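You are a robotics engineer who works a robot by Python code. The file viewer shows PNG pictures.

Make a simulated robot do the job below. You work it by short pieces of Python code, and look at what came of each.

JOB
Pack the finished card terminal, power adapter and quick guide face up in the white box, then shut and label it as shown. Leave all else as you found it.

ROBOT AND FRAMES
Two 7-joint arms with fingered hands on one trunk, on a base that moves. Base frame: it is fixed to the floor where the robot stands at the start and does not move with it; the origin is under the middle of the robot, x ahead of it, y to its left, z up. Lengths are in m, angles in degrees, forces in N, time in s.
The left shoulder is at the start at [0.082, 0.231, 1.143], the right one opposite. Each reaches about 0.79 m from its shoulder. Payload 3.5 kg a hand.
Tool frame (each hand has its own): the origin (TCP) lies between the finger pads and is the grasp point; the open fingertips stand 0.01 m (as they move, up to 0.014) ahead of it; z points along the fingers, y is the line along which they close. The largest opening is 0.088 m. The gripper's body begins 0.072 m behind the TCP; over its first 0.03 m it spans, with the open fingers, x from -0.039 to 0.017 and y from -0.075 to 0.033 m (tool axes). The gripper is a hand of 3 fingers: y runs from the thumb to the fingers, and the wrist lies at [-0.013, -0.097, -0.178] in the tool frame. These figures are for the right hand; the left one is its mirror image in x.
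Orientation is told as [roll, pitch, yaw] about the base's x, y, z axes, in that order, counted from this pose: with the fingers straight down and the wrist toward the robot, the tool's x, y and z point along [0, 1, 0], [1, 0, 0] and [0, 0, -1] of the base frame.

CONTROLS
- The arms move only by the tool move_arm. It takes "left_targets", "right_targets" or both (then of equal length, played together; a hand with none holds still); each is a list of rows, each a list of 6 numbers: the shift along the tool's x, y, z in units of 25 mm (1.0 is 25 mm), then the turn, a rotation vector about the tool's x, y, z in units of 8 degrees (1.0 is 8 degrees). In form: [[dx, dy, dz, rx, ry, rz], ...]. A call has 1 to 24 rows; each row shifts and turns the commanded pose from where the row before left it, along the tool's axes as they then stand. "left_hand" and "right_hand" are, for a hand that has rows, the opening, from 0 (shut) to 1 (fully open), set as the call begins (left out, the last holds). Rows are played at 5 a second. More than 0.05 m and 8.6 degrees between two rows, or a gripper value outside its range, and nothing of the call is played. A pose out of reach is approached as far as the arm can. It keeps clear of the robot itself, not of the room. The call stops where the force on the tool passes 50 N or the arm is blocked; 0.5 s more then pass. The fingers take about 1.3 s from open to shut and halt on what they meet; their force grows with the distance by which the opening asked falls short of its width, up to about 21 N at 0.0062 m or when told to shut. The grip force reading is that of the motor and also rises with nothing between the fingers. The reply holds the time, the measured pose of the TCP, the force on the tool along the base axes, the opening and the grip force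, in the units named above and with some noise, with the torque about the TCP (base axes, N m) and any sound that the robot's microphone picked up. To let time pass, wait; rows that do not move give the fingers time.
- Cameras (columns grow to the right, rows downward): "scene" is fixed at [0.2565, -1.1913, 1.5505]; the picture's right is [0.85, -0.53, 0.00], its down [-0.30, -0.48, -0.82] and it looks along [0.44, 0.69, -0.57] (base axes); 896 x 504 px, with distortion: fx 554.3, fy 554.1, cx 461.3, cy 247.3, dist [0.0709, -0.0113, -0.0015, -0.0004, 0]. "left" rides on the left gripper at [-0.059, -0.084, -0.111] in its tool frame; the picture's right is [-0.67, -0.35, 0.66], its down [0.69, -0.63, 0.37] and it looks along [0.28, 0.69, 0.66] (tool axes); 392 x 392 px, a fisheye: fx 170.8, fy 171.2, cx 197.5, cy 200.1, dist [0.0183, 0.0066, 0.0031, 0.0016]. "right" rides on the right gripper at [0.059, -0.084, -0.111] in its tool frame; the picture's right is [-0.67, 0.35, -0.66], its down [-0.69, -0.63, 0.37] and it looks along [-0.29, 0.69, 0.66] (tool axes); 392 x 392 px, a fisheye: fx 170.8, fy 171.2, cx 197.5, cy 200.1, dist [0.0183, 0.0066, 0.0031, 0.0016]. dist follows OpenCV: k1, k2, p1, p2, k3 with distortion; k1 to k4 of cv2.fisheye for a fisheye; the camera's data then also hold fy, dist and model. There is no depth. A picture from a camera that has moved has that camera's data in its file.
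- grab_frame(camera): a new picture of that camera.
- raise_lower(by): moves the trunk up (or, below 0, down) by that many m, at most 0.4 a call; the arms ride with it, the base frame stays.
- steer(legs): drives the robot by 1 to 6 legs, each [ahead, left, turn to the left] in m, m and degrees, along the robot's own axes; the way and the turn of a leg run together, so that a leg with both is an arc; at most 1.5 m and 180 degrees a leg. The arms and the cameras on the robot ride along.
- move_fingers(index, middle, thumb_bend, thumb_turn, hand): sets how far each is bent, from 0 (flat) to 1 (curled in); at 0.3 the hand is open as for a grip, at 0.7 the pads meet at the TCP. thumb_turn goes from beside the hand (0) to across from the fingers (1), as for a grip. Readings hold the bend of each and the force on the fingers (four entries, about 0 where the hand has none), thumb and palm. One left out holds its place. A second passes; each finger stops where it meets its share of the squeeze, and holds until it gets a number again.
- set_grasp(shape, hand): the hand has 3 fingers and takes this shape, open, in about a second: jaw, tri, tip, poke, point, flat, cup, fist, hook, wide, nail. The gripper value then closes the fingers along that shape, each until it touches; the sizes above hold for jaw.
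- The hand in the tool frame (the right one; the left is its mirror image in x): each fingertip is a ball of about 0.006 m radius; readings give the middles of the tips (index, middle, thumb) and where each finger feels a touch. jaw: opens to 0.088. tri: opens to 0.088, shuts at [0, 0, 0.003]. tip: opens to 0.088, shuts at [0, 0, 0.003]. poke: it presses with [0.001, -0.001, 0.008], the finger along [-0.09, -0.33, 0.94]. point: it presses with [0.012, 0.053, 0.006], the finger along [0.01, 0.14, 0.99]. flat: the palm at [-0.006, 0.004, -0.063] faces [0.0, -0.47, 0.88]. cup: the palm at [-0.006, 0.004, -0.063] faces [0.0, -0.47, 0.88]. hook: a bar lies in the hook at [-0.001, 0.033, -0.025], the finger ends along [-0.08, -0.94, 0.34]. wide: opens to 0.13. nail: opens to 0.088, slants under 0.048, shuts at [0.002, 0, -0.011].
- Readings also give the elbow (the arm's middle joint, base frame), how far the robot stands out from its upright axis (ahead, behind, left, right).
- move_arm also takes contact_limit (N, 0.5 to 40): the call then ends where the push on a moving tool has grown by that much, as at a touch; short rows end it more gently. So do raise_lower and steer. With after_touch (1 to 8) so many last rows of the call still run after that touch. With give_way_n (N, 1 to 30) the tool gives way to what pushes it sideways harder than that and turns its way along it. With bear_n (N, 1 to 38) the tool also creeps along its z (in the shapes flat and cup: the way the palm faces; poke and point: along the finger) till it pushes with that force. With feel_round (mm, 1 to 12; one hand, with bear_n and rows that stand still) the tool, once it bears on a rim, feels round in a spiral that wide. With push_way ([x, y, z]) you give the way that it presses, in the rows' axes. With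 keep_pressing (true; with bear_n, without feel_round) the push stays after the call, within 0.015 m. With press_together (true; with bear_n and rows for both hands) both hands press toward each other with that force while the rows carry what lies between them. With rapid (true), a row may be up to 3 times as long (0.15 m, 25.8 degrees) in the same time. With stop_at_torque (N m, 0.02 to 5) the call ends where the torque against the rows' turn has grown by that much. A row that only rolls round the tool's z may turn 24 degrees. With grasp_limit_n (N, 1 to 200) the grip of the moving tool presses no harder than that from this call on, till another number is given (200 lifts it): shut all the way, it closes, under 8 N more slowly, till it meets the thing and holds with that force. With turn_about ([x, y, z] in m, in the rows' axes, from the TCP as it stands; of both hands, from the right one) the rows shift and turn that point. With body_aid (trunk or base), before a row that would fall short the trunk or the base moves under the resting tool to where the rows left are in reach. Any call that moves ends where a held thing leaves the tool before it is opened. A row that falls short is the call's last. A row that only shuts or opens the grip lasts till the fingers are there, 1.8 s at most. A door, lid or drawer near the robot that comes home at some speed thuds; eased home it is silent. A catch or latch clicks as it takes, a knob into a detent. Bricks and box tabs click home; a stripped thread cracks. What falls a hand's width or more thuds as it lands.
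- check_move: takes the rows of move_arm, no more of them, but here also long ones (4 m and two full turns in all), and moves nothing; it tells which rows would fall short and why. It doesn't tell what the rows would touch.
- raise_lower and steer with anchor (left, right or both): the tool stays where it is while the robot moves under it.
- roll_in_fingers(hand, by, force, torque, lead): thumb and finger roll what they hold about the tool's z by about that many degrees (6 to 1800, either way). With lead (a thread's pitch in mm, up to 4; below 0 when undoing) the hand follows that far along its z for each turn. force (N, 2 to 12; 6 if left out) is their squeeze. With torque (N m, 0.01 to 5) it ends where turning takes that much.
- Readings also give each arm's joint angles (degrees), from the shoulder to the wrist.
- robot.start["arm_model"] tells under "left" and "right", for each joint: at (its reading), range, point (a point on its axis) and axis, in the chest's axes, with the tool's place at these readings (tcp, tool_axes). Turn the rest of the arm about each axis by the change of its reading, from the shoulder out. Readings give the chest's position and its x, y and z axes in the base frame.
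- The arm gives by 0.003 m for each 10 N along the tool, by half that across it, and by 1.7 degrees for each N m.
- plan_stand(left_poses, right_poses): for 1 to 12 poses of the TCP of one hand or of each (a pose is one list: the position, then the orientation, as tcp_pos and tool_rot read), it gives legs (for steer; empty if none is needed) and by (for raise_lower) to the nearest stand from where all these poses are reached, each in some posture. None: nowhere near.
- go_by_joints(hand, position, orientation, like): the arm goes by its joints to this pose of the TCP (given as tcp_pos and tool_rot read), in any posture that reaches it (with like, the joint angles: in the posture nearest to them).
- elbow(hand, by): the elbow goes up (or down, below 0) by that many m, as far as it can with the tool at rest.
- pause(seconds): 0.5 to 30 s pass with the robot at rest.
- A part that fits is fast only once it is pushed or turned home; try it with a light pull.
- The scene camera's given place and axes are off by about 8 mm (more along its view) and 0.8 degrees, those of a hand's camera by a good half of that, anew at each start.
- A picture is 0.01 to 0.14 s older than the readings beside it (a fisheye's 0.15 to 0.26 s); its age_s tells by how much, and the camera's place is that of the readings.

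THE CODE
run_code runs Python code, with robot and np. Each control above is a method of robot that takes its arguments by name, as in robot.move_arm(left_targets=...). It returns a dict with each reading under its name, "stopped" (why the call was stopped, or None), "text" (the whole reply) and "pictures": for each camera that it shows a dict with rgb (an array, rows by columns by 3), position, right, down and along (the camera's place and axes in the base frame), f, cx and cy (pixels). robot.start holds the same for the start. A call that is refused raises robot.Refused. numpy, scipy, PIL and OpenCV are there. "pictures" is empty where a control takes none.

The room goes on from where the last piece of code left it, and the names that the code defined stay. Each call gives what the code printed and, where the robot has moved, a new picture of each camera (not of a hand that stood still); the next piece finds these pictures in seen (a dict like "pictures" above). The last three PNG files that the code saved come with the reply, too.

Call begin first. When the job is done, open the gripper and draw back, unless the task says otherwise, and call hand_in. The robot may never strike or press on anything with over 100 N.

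Request:
begin()

```text
The code runs in /workdir/runs/start0.
t: 0.0
left_tcp_pos: [0.4864, 0.0226, 1.1321]
left_tool_rot: [0.2, 0.0, 0.1]
left_wrist_force: [-0.3, -0.3, 0.7]
left_torque: [0.03, -0.01, 0.02]
left_finger_gap: 0.0876
left_gripper_force: 0.1
left_shape: jaw
left_bend: [0.3, 0.3, 0.3, 0.97]
left_finger forces: [0.0, 0.0, 0.1, 0.0, 0.0, 0.0]
left_fingertips: [[-0.005, 0.0491, 0.002], [0.0095, 0.0501, 0.0027], [-0.0002, -0.0503, 0.0004]]
left_joint angles: [125.8, 50.4, -79.3, 106.5, 116.9, -103.2, 116.8]
left_elbow: [0.3258, 0.3206, 1.2968]
right_tcp_pos: [0.3903, -0.2807, 1.0046]
right_tool_rot: [0.1, 0.0, 0.0]
right_wrist_force: [0.2, 0.1, 0.1]
right_torque: [0.01, 0.01, 0.01]
right_finger_gap: 0.0875
right_gripper_force: 0.1
right_shape: jaw
right_bend: [0.3, 0.3, 0.3, 0.97]
right_finger forces: [0.0, 0.0, 0.1, 0.0, 0.0, 0.0]
right_fingertips: [[0.0049, 0.0495, 0.0015], [-0.0084, 0.0499, 0.0025], [-0.0001, -0.0494, 0.0002]]
right_joint angles: [30.3, 85.3, 0.4, 144.2, 104.2, -106.1, 95.7]
right_elbow: [0.1528, -0.5314, 1.1065]
trunk travel left (down, up): [-0.2, 0.255]
robot x, y, heading: [-0.0039, 0.0005, -0.1]
stands out: [0.55, 0.23, 0.373, 0.599]
chest position: [0.025, -0.001, 1.1219]
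chest axes: [[0.9848, 0.0002, -0.1737], [0.0, 1.0, 0.0011], [0.1737, -0.0011, 0.9848]]
at 0 s; pictures: scene, right, left
```

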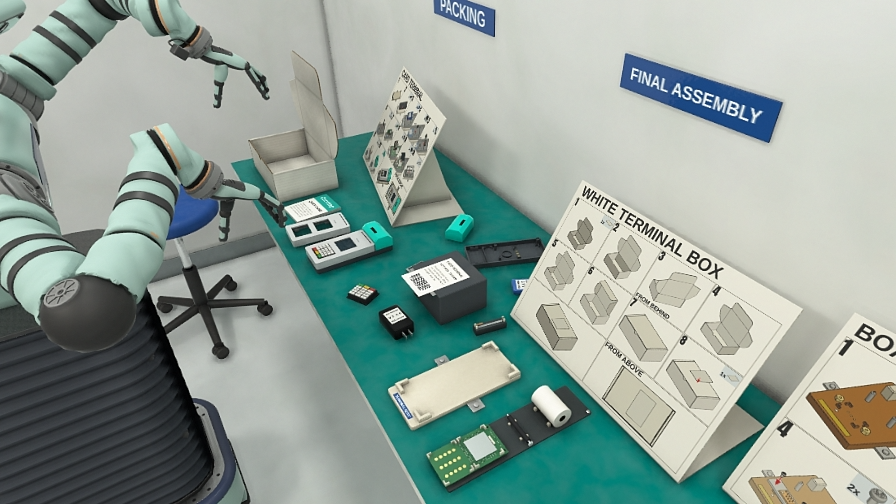

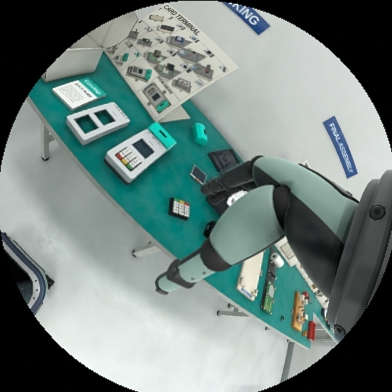

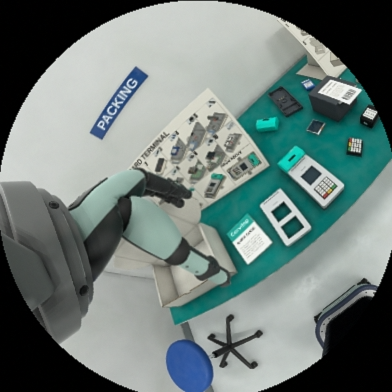

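```python
import cv2, json, os
from PIL import Image
print(os.getcwd())
s=robot.start
print(s.keys())
print({k:(v if k!='rgb' else v.shape) for k,v in s['pictures']['scene'].items()})
print({k:(v if k!='rgb' else v.shape) for k,v in s['pictures']['left'].items()})
print(s['arm_model'])
def crop(p,x0,y0,x1,y1,sc,name):
    im=p['rgb'] if isinstance(p,dict) else p
    c=cv2.resize(im[y0:y1,x0:x1],None,fx=sc,fy=sc,interpolation=cv2.INTER_CUBIC)
    Image.fromarray(c).save(name)
P=s['pictures']
crop(P['scene'],500,170,820,490,3.5,'a.png')
crop(P['scene'],220,40,560,360,3.5,'b.png')
```

```text
/workdir/runs/start0
dict_keys(['stopped', 'text', 't', 'left_tcp_pos', 'left_tool_rot', 'left_wrist_force', 'left_torque', 'left_finger_gap', 'left_gripper_force', 'left_shape', 'left_bend', 'left_finger forces', 'left_fingertips', 'left_joint angles', 'left_elbow', 'right_tcp_pos', 'right_tool_rot', 'right_wrist_force', 'right_torque', 'right_finger_gap', 'right_gripper_force', 'right_shape', 'right_bend', 'right_finger forces', 'right_fingertips', 'right_joint angles', 'right_elbow', 'trunk travel left (down, up)', 'robot x, y, heading', 'stands out', 'chest position', 'chest axes', 'pictures', 'arm_model'])
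{'position': array([ 0.2565, -1.1913,  1.5505]), 'right': array([ 0.8459, -0.5333,  0.    ]), 'down': array([-0.3048, -0.4835, -0.8206]), 'along': array([ 0.4376,  0.6941, -0.5715]), 'f': 554.3, 'cx': 461.3, 'cy': 247.3, 'fy': 554.1, 'dist': array([ 0.0709, -0.0113, -0.0015, -0.0004,  0.    ]), 'model': 'radial', 'age_s': 0.033, 'rgb': (504, 896, 3)}
{'position': array([ 0.402 , -0.0348,  1.2428]), 'right': array([-0.3496, -0.6681, -0.6569]), 'down': array([-0.6291,  0.6869, -0.3639]), 'along': array([ 0.6943,  0.286 , -0.6604]), 'f': 170.8, 'cx': 197.5, 'cy': 200.1, 'fy': 171.2, 'dist': array([0.0183, 0.0066, 0.0031, 0.0016]), 'model': 'fisheye', 'age_s': 0.214, 'rgb': (392, 392, 3)}
{'left': {'at': [125.79, 50.45, -79.28, 106.46, 116.93, -103.22, 116.77], 'range': [[-66.0, 170.0], [-23.0, 147.0], [-147.0, 147.0], [2.0, 144.0], [-164.0, 164.0], [-164.0, 164.0], [-172.0, 172.0]], 'point': [[0.0366, 0.1742, 0.0006], [0.0526, 0.2323, 0.0307], [0.1137, 0.2666, 0.0877], [0.2658, 0.3201, 0.2266], [0.2984, 0.2323, 0.2473], [0.3222, 0.0394, 0.2507], [0.3625, 0.0394, 0.2133]], 'axis': [[0.0007, -0.9557, -0.2945], [-0.5871, -0.2388, 0.7735], [-0.6765, -0.38, -0.6308], [0.6596, 0.0684, -0.7485], [-0.1224, 0.9923, -0.0172], [-0.8924, 0.39, -0.2269], [-0.7331, 0.0007, 0.6802]], 'slides': [False, False, False, False, False, False, False], 'tcp': [0.4489, 0.0266, 0.0927], 'tool_axes': [[0.0002, 1.0, -0.0008], [0.9844, -0.0001, 0.1761], [0.1761, -0.0008, -0.9844]]}, 'right': {'at': [30.31, 85.33, 0.42, 144.17, 104.24, -106.07, 95.67], 'range': [[-66.0, 170.0], [-23.0, 147.0], [-147.0, 147.0], [2.0, 144.0], [-164.0, 164.0], [-164.0, 164.0], [-172.0, 172.0]], 'point': [[0.0365, -0.1718, 0.001], [0.0465, -0.2384, 0.0037], [0.0635, -0.3271, 0.0008], [0.1279, -0.5297, 0.0084], [0.1832, -0.4621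, 0.048], [0.2513, -0.2904, 0.1088], [0.2915, -0.2905, 0.0713]], 'axis': [[-0.0011, -0.955, 0.2965], [-0.8619, -0.1495, -0.4845], [0.1878, -0.9817, -0.0312], [-0.4774, -0.119, 0.8706], [0.3502, 0.8829, 0.3127], [0.9533, 0.0858, 0.2897], [0.7319, -0.0006, -0.6814]], 'slides': [False, False, False, False, False, False, False], 'tcp': [0.3777, -0.2779, -0.0494], 'tool_axes': [[0.0, 1.0, -0.0009], [0.9847, 0.0002, 0.1744], [0.1744, -0.0009, -0.9847]]}}
at 0 s; pictures: a.png, b.png
```

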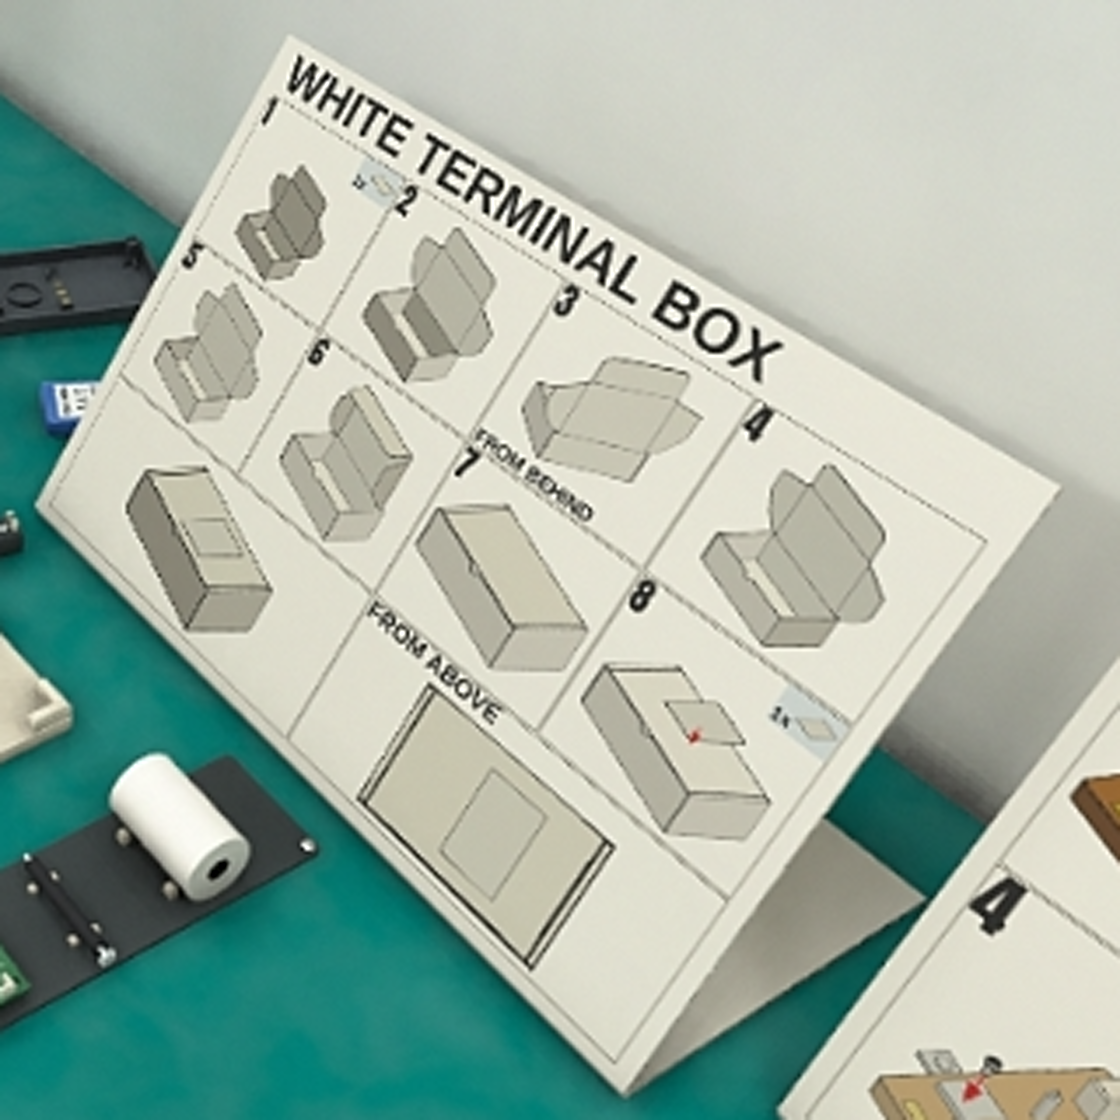

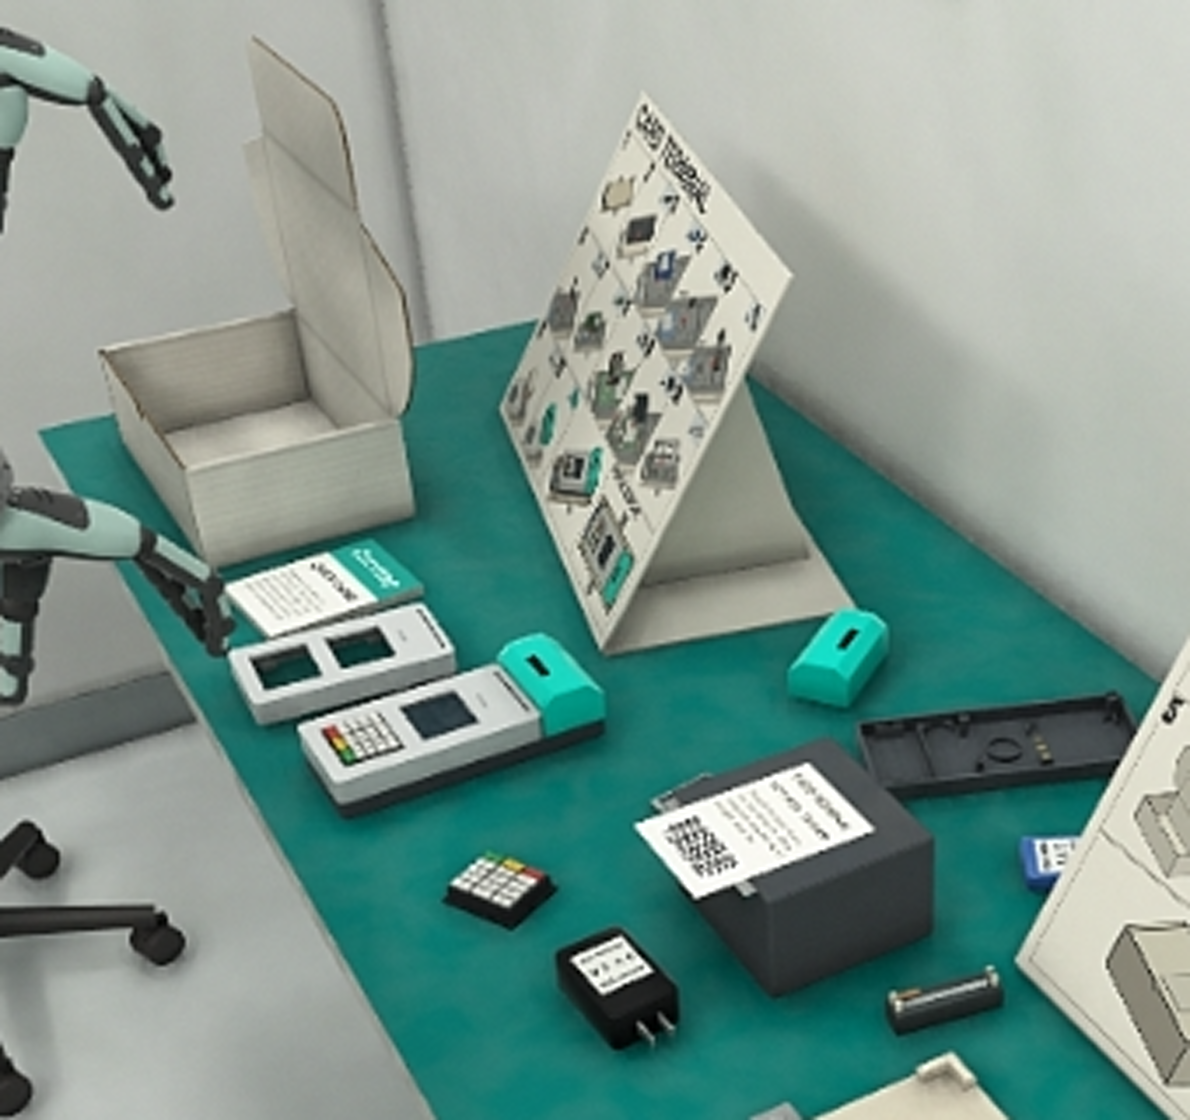

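```python
from scipy.spatial.transform import Rotation as Rot, Slerp
np.set_printoptions(precision=4,suppress=True,linewidth=160)
R0=np.array([[0,1,0],[1,0,0],[0,0,-1.]]).T
def rpy2R(r): return Rot.from_euler('xyz',r,degrees=True).as_matrix()@R0
def R2rpy(R): return Rot.from_matrix(R@R0.T).as_euler('xyz',degrees=True)
def camR(p):
    M=np.array([p['right'],p['down'],p['along']]).T
    u,_,vt=np.linalg.svd(M); return u@vt
def Kof(p): return np.array([[p['f'],0,p['cx']],[0,p.get('fy',p['f']),p['cy']],[0,0,1.]])
def ray(p,uv):
    uv=np.array(uv,float)
    if p['model']=='fisheye':
        x=(uv[0]-p['cx'])/p['f']; y=(uv[1]-p['cy'])/p['fy']; td=np.hypot(x,y); k=p['dist']; t=td
        for _ in range(20): t=td/(1+k[0]*t**2+k[1]*t**4+k[2]*t**6+k[3]*t**8)
        d=np.array([np.sin(t)*x/max(td,1e-9),np.sin(t)*y/max(td,1e-9),np.cos(t)])
    else:
        n=cv2.undistortPoints(uv.reshape(1,1,2),Kof(p),np.array(p['dist'])).ravel(); d=np.array([n[0],n[1],1.])
    d=camR(p)@d; return d/np.linalg.norm(d)
def proj(p,X):
    X=np.array(X,float); sh=X.shape[:-1]; Xc=(X.reshape(-1,3)-p['position'])@camR(p)
    k=p['dist']
    if p['model']=='fisheye':
        r=np.hypot(Xc[:,0],Xc[:,1]); t=np.arctan2(r,Xc[:,2]); td=t*(1+k[0]*t**2+k[1]*t**4+k[2]*t**6+k[3]*t**8)
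        x=td*Xc[:,0]/np.maximum(r,1e-9); y=td*Xc[:,1]/np.maximum(r,1e-9)
    else:
        a=Xc[:,0]/Xc[:,2]; b=Xc[:,1]/Xc[:,2]; r2=a*a+b*b; q=1+k[0]*r2+k[1]*r2**2+k[4]*r2**3
        x=a*q+2*k[2]*a*b+k[3]*(r2+2*a*a); y=b*q+k[2]*(r2+2*b*b)+2*k[3]*a*b
    return np.stack([x*p['f']+p['cx'],y*p['fy']+p['cy']],-1).reshape(*sh,2)
def onz(p,uv,z):
    d=ray(p,uv); return p['position']+d*(z-p['position'][2])/d[2]
def tri(*obs):
    A=np.zeros((3,3)); b=np.zeros(3)
    for p,uv in obs:
        d=ray(p,uv); M=np.eye(3)-np.outer(d,d); A+=M; b+=M@p['position']
    X=np.linalg.solve(A,b)
    return X,[round(float(np.linalg.norm(np.cross(X-p['position'],ray(p,uv)))),4) for p,uv in obs]
def save(im,name): Image.fromarray(np.ascontiguousarray(im)).save(name)
def gridcrop(p,x0,y0,x1,y1,sc,name,step=20):
    im=p['rgb'] if isinstance(p,dict) else p
    c=cv2.resize(im[y0:y1,x0:x1],None,fx=sc,fy=sc,interpolation=cv2.INTER_CUBIC).copy()
    for x in range((x0//step+1)*step,x1,step):
        u=int((x-x0+.5)*sc); cv2.line(c,(u,0),(u,10),(255,0,0),1); cv2.putText(c,str(x),(u-12,22),0,.4,(255,0,0),1)
    for y in range((y0//step+1)*step,y1,step):
        v=int((y-y0+.5)*sc); cv2.line(c,(0,v),(10,v),(255,0,0),1); cv2.putText(c,str(y),(12,v+4),0,.4,(255,0,0),1)
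    save(c,name)
def ortho(p,z,xr,yr,res=0.001,name=None,grid=0.05):
    # picture: up=+x, right=-y
    xs=np.arange(xr[1],xr[0],-res); ys=np.arange(yr[1],yr[0],-res)
    X=np.stack([*np.meshgrid(xs,ys,indexing='ij'),np.full((len(xs),len(ys)),z)],-1)
    uv=proj(p,X).astype(np.float32)
    im=cv2.remap(p['rgb'],uv[...,0],uv[...,1],cv2.INTER_CUBIC).copy()
    if grid:
        for x in np.arange(np.ceil(xr[0]/grid)*grid,xr[1],grid):
            v=int(round((xr[1]-x)/res)); cv2.putText(im,'%.2f'%x,(2,v-2),0,.4,(255,0,0),1)
            for y in np.arange(np.ceil(yr[0]/grid)*grid,yr[1],grid):
                u=int(round((yr[1]-y)/res)); cv2.drawMarker(im,(u,v),(255,0,0),cv2.MARKER_CROSS,7,1)
        for y in np.arange(np.ceil(yr[0]/grid)*grid,yr[1],grid):
            u=int(round((yr[1]-y)/res)); cv2.putText(im,'%.2f'%y,(u-15,12),0,.4,(255,0,0),1)
    if name: save(im,name)
    return im
def pinview(p,target,fov=50,size=900,name=None,up=(0,0,1)):
    a=np.array(target)-p['position']; a/=np.linalg.norm(a); r=np.cross(a,up); r/=np.linalg.norm(r); d=np.cross(a,r)
    f=size/2/np.tan(np.radians(fov/2)); g=(np.arange(size)-(size-1)/2)/f
    X=p['position']+a+g[None,:,None]*r+g[:,None,None]*d
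    uv=proj(p,X).astype(np.float32); im=cv2.remap(p['rgb'],uv[...,0],uv[...,1],cv2.INTER_CUBIC)
    if name: save(im,name)
    return dict(rgb=im,position=p['position'],right=r,down=d,along=a,f=f,fy=f,cx=(size-1)/2,cy=(size-1)/2,dist=np.zeros(5),model='radial')
gridcrop(P['left'],140,40,392,330,4,'a.png'); gridcrop(P['right'],20,0,280,260,4,'b.png'); gridcrop(P['scene'],230,170,510,350,4,'c.png')
```

```text
at 0 s; pictures: a.png, b.png, c.png
```

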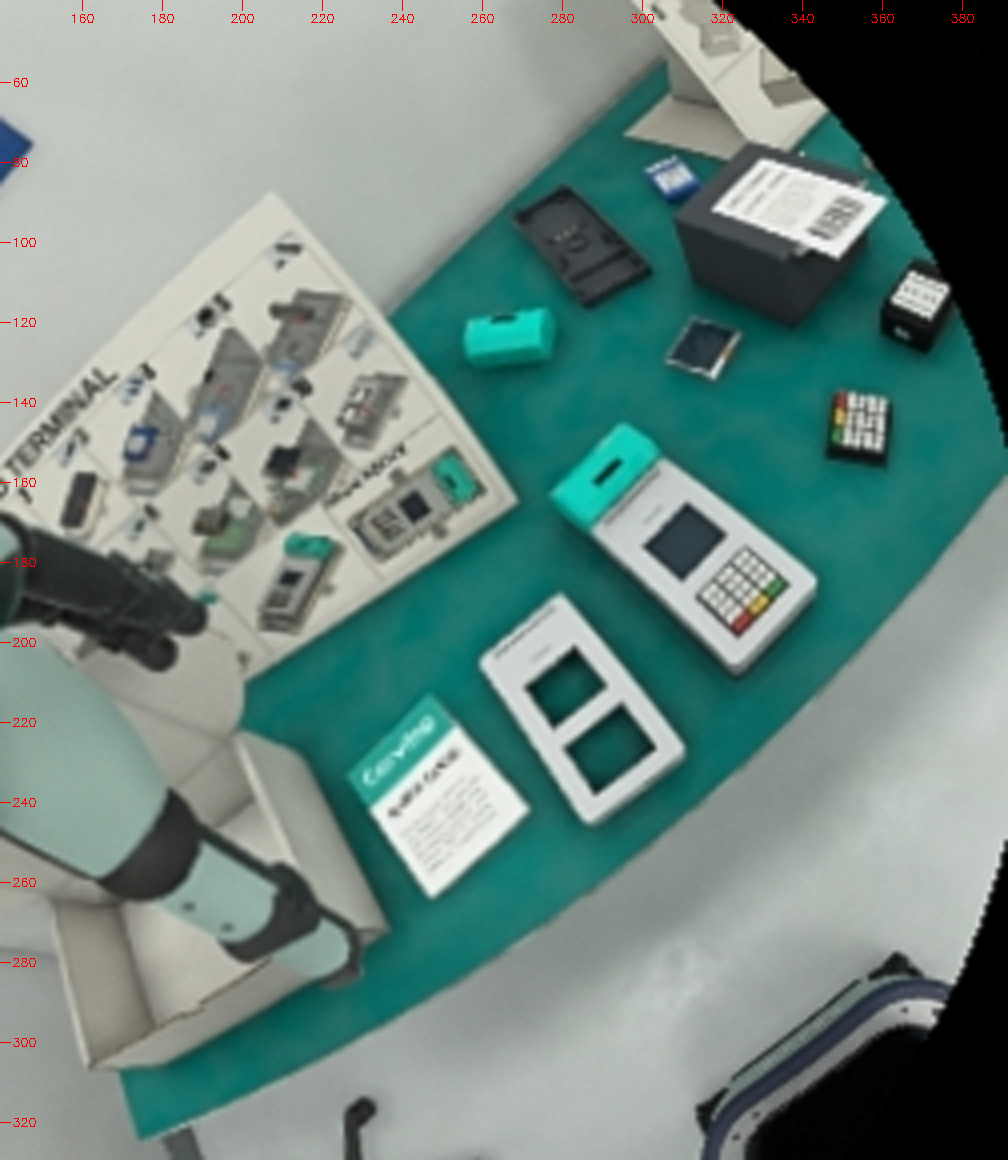

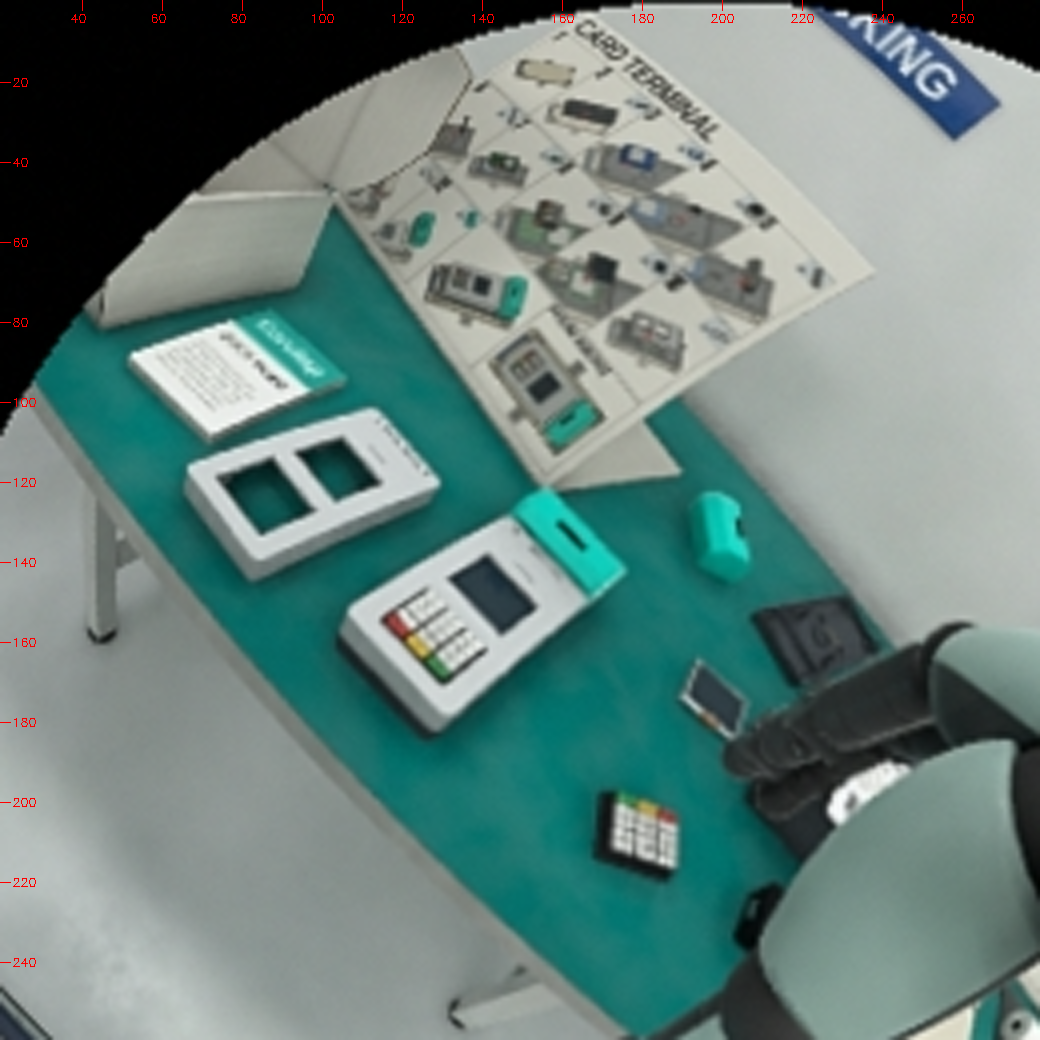

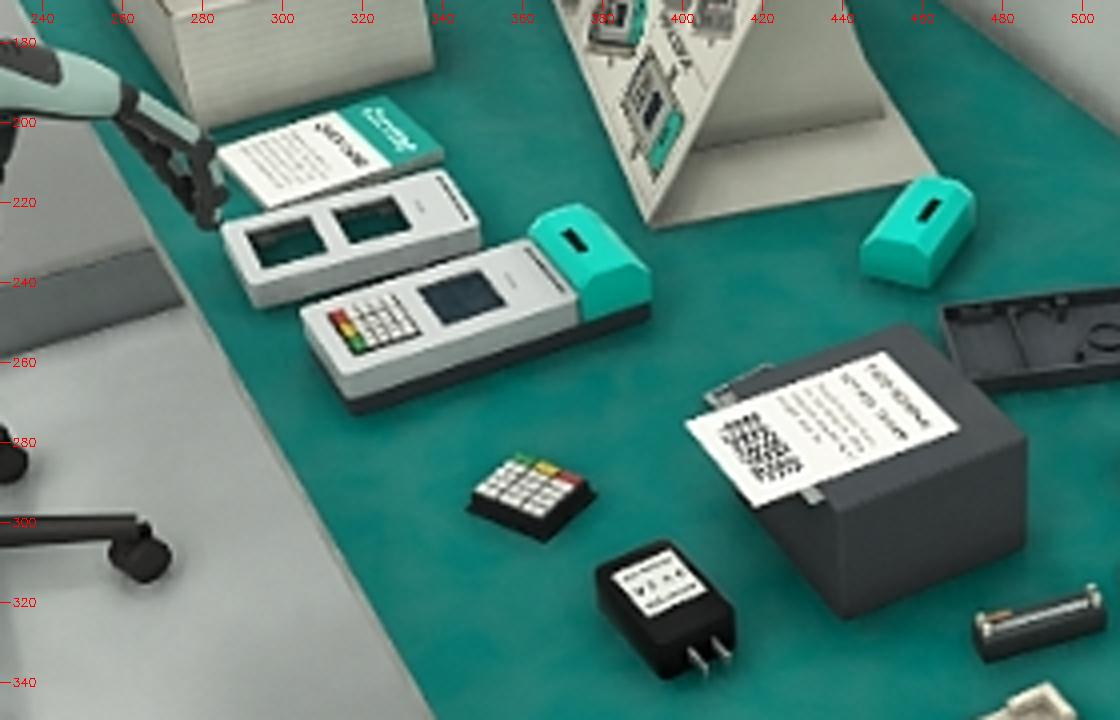

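```python
L,Rr,S=P['left'],P['right'],P['scene']
def cv(x0,y0,sc): return lambda u,v:(x0+u/sc-.5,y0+v/sc-.5)
l=cv(140,40,4); r=cv(20,0,4); c=cv(230,170,4)
print('board corner',tri((L,l(518,503)),(Rr,r(547,488)),(S,c(650,225))))
print('guide far right',tri((L,l(432,694)),(Rr,r(347,378)),(S,c(443,153))))
print('guide far left',tri((L,l(347,772)),(Rr,r(268,309)),(S,c(385,96))))
print('guide near right',tri((L,l(529,808)),(Rr,r(209,437)),(S,c(272,205))))
print('guide near left',tri((L,l(432,897)),(Rr,r(128,358)),(S,c(216,152))))
print('term green key',tri((L,l(777,587)),(Rr,r(440,668)),(S,c(357,345))))
print('term slot',tri((L,l(609,473)),(Rr,r(572,535)),(S,c(575,240))))
print('box near right bottom',tri((L,l(387,930)),(Rr,r(102,330)),(S,c(197,128))))
print('label near left',tri((L,l(838,256)),(S,c(685,424))))
print('label near right',tri((L,l(886,199)),(S,c(757,506))))
print('label far left',tri((L,l(712,206)),(S,c(884,351))))
print('label far right',tri((L,l(760,158)),(S,c(959,427))))
print('adapter',tri((L,l(920,295)),(S,c(660,586))))
print('table corner',tri((L,l(140,1138)),(S,(231,163))))
```

```text
board corner (array([ 0.7332, -0.1144,  0.8098]), [0.0023, 0.0041, 0.0047])
guide far right (array([0.6587, 0.035 , 0.8116]), [0.0059, 0.0061, 0.0064])
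guide far left (array([0.6534, 0.1231, 0.8134]), [0.0093, 0.0081, 0.0063])
guide near right (array([0.5434, 0.0302, 0.8091]), [0.0075, 0.0063, 0.0036])
guide near left (array([0.5371, 0.119 , 0.807 ]), [0.0083, 0.007, 0.0058])
term green key (array([ 0.5272, -0.1772,  0.834 ]), [0.0048, 0.0026, 0.005])
term slot (array([ 0.6637, -0.1642,  0.8491]), [0.0031, 0.0029, 0.0041])
box near right bottom (array([0.5383, 0.1602, 0.8036]), [0.0081, 0.0049, 0.0059])
label near left (array([ 0.6213, -0.3926,  0.8792]), [0.0034, 0.0034])
label near right (array([ 0.621 , -0.4667,  0.8786]), [0.0029, 0.0029])
label far left (array([ 0.7334, -0.3959,  0.8821]), [0.0025, 0.0025])
label far right (array([ 0.7324, -0.4686,  0.8807]), [0.0024, 0.0024])
adapter (array([ 0.5801, -0.4399,  0.8276]), [0.0031, 0.0031])
table corner (array([0.4975, 0.4824, 0.7892]), [0.0088, 0.0088])
at 0 s; pictures: none, as the robot has not moved
```

```python
ortho(S,0.80,(0.42,1.1),(-1.0,0.55),0.0012,'a.png',0.1)
ortho(L,0.80,(0.42,1.1),(-0.6,0.55),0.001,'b.png',0.1)
# board corners
print(onz(S,(511,316),0.8),onz(S,(679,483),0.8))
```

```text
[ 0.7868 -0.5375  0.8   ] [ 0.7788 -0.9557  0.8   ]
at 0 s; pictures: a.png, b.png
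```

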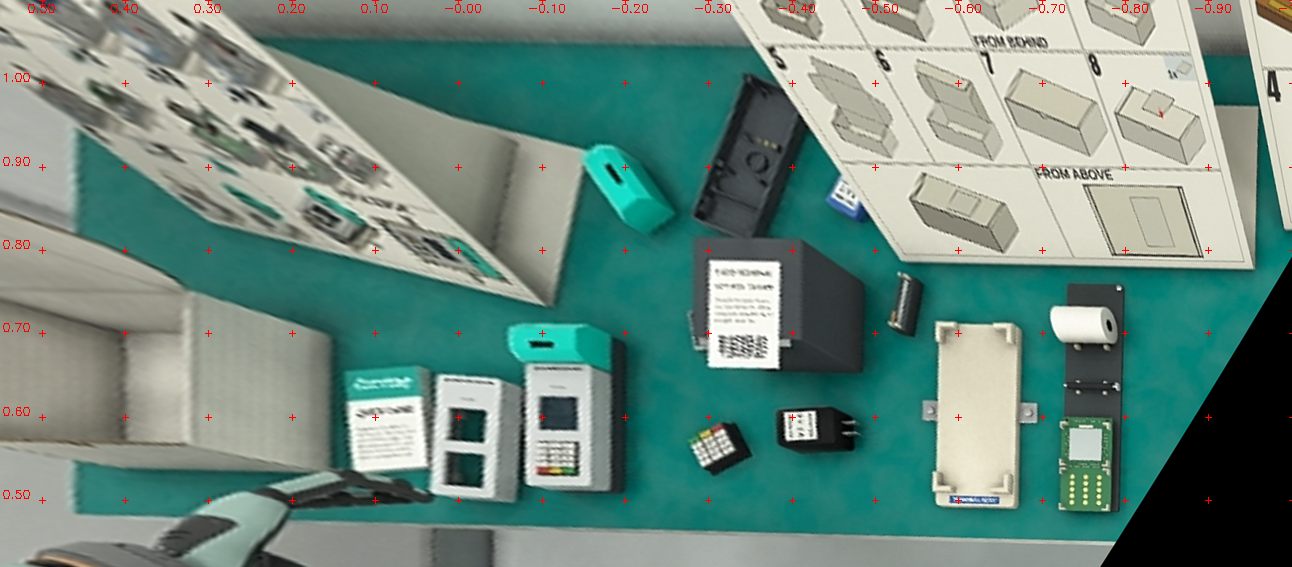

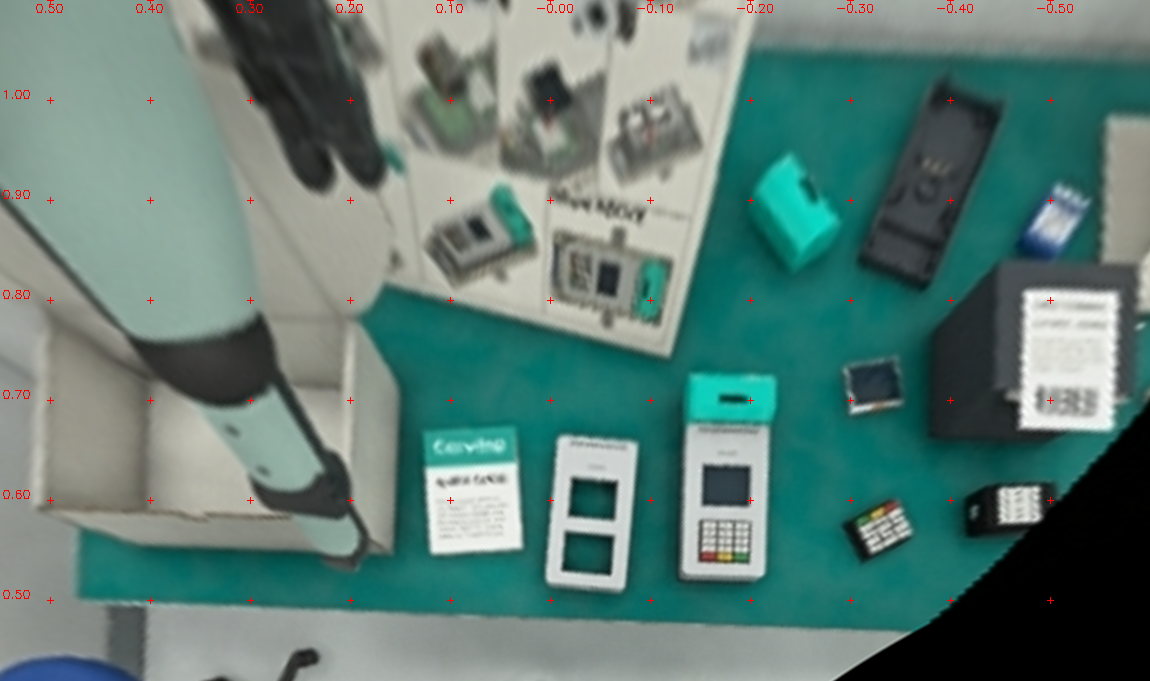

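```python
fr=[robot.grab_frame(camera='scene') for _ in range(6)]
print(fr[0].keys())
ims=[f['pictures']['scene']['rgb'].astype(float) for f in fr]
avg=np.mean(ims,0).astype(np.uint8)
Sa=dict(S); Sa['rgb']=avg
a=cv(500,170,3.5)
cs=[a(288,35),a(1060,487),a(627,1095),a(38,510)]
und=cv2.undistortPoints(np.array(cs).reshape(-1,1,2),Kof(S),S['dist']).reshape(-1,2)
W,H=1680,1188
Hm=cv2.getPerspectiveTransform(np.float32([[0,0],[W,0],[W,H],[0,H]]),np.float32(und))
g=np.stack([*np.meshgrid(np.arange(W),np.arange(H)),np.ones((H,W))],-1)@Hm.T
g=g/g[...,2:]
uv=proj(S,g@camR(S).T+S['position']).astype(np.float32)
im=cv2.remap(avg,uv[...,0],uv[...,1],cv2.INTER_LANCZOS4)
save(im,'a.png')
```

```text
dict_keys(['stopped', 'text', 'taken', 'pictures'])
at 0 s; pictures: a.png
```

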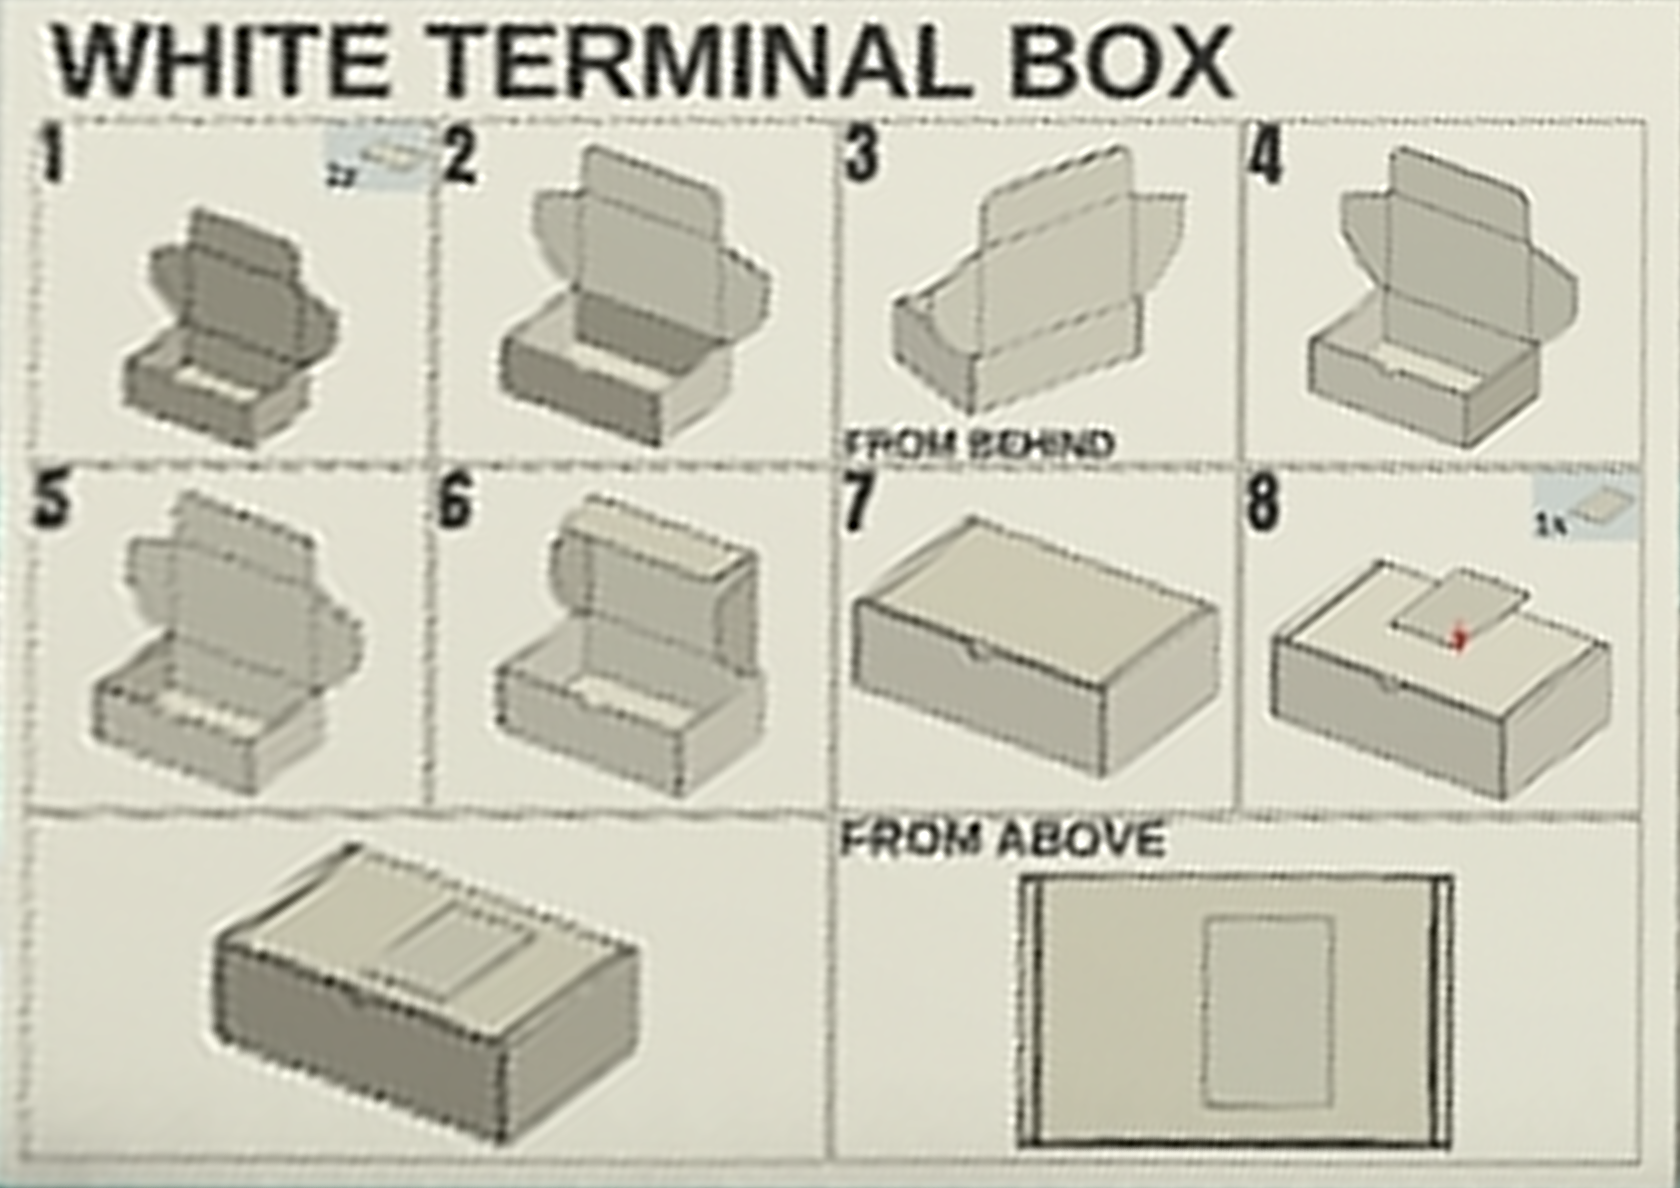

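```python
ST={'last':robot.start}
LOG=[]
def upd(r):
    if 'left_tcp_pos' in r or 'right_tcp_pos' in r:
        d=dict(ST['last']); d.update(r); ST['last']=d
    return r
def pose(h):
    s=ST['last']; return np.array(s[h+'_tcp_pos'],float), rpy2R(s[h+'_tool_rot'])
def asR(R): 
    R=np.array(R,float); return rpy2R(R) if R.shape==(3,) else R
def interp(p0,Ra,p1,Rb,n):
    rv=Rot.from_matrix(Ra.T@Rb).as_rotvec()
    return [(p0+(p1-p0)*i/n, Ra@Rot.from_rotvec(rv*i/n).as_matrix()) for i in range(1,n+1)]
def nsteps(p0,Ra,p1,Rb,ds,da):
    return max(1,int(np.ceil(np.linalg.norm(p1-p0)/ds-1e-6)),int(np.ceil(np.degrees(Rot.from_matrix(Ra.T@Rb).magnitude())/da-1e-6)))
def torows(p,R,seq):
    rows=[]
    for q,Q in seq:
        rows.append([float(v) for v in np.r_[R.T@(q-p)/0.025, np.degrees(Rot.from_matrix(R.T@Q).as_rotvec())/8]]); p,R=q,Q
    return rows
def show(r,hs=('left','right')):
    s=ST['last']
    for h in hs:
        print(h,'pos',s[h+'_tcp_pos'],'rot',s[h+'_tool_rot'],'F',s[h+'_wrist_force'],'gap',s[h+'_finger_gap'],'gf',s[h+'_gripper_force'],'ff',s[h+'_finger forces'],'J',s[h+'_joint angles'])
    if r.get('stopped'): print('STOPPED:',r['stopped'])
    for ln in r['text'].split('\n'):
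        k=ln.split(':')[0]
        if not (k.startswith('left_') or k.startswith('right_') or k in('t','chest position','chest axes','stands out','robot x, y, heading','trunk travel left (down, up)')): print('  >',ln)
def play(seqs,quiet=False,**kw):
    rows={h:torows(*pose(h),sq) for h,sq in seqs.items()}
    n=len(next(iter(rows.values())))
    for i in range(0,n,24):
        r=upd(robot.move_arm(**{h+'_targets':rw[i:i+24] for h,rw in rows.items()},**kw))
        if r['stopped']: break
    ST['r']=r
    if not quiet or r['stopped']: show(r,list(seqs))
    return r
def go(h,p=None,R=None,ds=0.03,da=7,hold=0,g=None,**kw):
    p0,Ra=pose(h); p1=p0 if p is None else np.array(p,float); Rb=Ra if R is None else asR(R)
    sq=interp(p0,Ra,p1,Rb,nsteps(p0,Ra,p1,Rb,ds,da)); sq+=[sq[-1]]*hold
    if g is not None: kw[h+'_hand']=g
    return play({h:sq},**kw)
def go2(pl,Rl,pr,Rr_,ds=0.03,da=7,hold=0,**kw):
    T={}
    for h,p,R in(('left',pl,Rl),('right',pr,Rr_)):
        p0,Ra=pose(h); T[h]=(p0,Ra,p0 if p is None else np.array(p,float),Ra if R is None else asR(R))
    n=max(nsteps(*T[h],ds,da) for h in T)
    sq={h:interp(*T[h],n) for h in T}
    for h in sq: sq[h]+=[sq[h][-1]]*hold
    return play(sq,**kw)
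def chk(h,*ways):
    p0,Ra=pose(h); sq=[(np.array(p,float),asR(R)) for p,R in ways]
    r=robot.check_move(**{h+'_targets':torows(p0,Ra,sq)}); print(r['text']); return r
def snap(c): return robot.grab_frame(camera=c)['pictures'][c]
print('stool',onz(S,(200,305),0.08),onz(S,(265,310),0.0),onz(S,(160,305),0.0),onz(S,(222,355),0.0))
print('base',onz(S,(215,405),0.25),onz(S,(245,490),0.15))
chk('left',([0.50,0.10,1.15],[0,0,0]),([0.50,0.16,1.10],[0,10,0]))
```

```text
stool [0.2871 0.8082 0.08  ] [0.5056 0.7405 0.    ] [0.1517 1.0049 0.    ] [ 0.2975  0.5703 -0.    ]
base [0.229  0.0933 0.25  ] [ 0.2317 -0.145   0.15  ]
every row is in reach
left fingertips at the last pose, as now bent (base frame): [[0.547, 0.157, 1.091], [0.548, 0.171, 1.09], [0.45, 0.163, 1.109]]
at 0 s; pictures: scene
```

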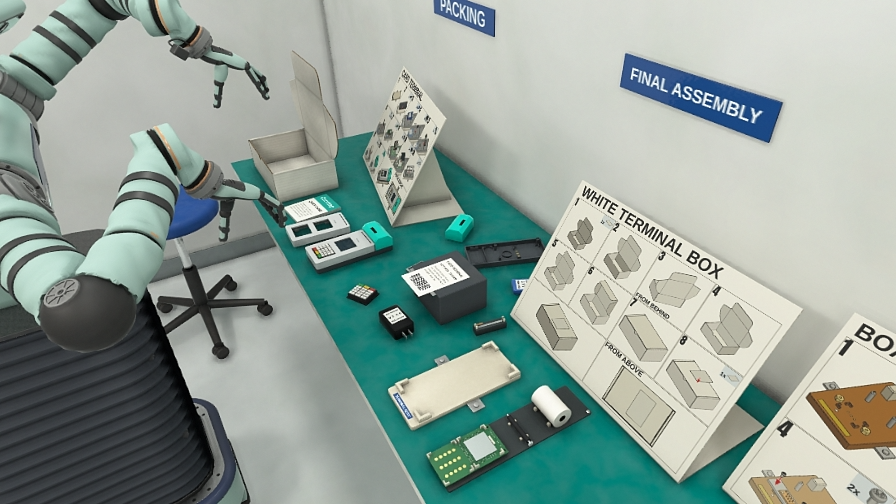

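```python
V={}
r=go('left',[0.50,0.20,1.10],[0,0,0],hold=2); V['l1']=snap('left')
r=go('left',[0.50,0.36,1.05],[0,0,0],hold=2); V['l2']=snap('left')
r=go('left',[0.50,0.47,1.02],[0,0,-25],hold=2); V['l3']=snap('left')
for k,n in zip(['l1','l2','l3'],'abc'):
    V[k+'p']=pinview(V[k],[0.66,0.28,0.93],75,1000,n+'.png')
```

```text
left pos [0.5003, 0.2013, 1.1015] rot [0.1, 0.0, 0.0] F [0.7, 0.4, 0.1] gap 0.0876 gf 0.0 ff [0.0, 0.0, 0.1, 0.1, 0.0, 0.1] J [110.5, 80.4, -74.4, 119.0, 109.7, -93.5, 94.2]
  > left joints allow a turn about the tool's z of: [100.0, -90.0]
left pos [0.5004, 0.3609, 1.0511] rot [-0.3, 0.1, -0.1] F [1.1, 0.4, 0.4] gap 0.0876 gf 0.0 ff [0.0, 0.1, 0.0, 0.0, 0.0, 0.0] J [92.6, 102.8, -72.7, 116.2, 104.5, -70.8, 60.8]
  > left joints allow a turn about the tool's z of: [80.0, -80.0]
left pos [0.4985, 0.47, 1.0192] rot [0.0, -0.2, -24.9] F [-0.4, 0.8, 0.2] gap 0.0876 gf 0.0 ff [0.0, 0.1, 0.1, 0.1, 0.0, 0.1] J [81.8, 107.5, -75.7, 94.1, 137.7, -58.6, -9.9]
  > left joints allow a turn about the tool's z of: [60.0, -120.0]
at 6 s; pictures: scene, left, a.png, b.png, c.png
```

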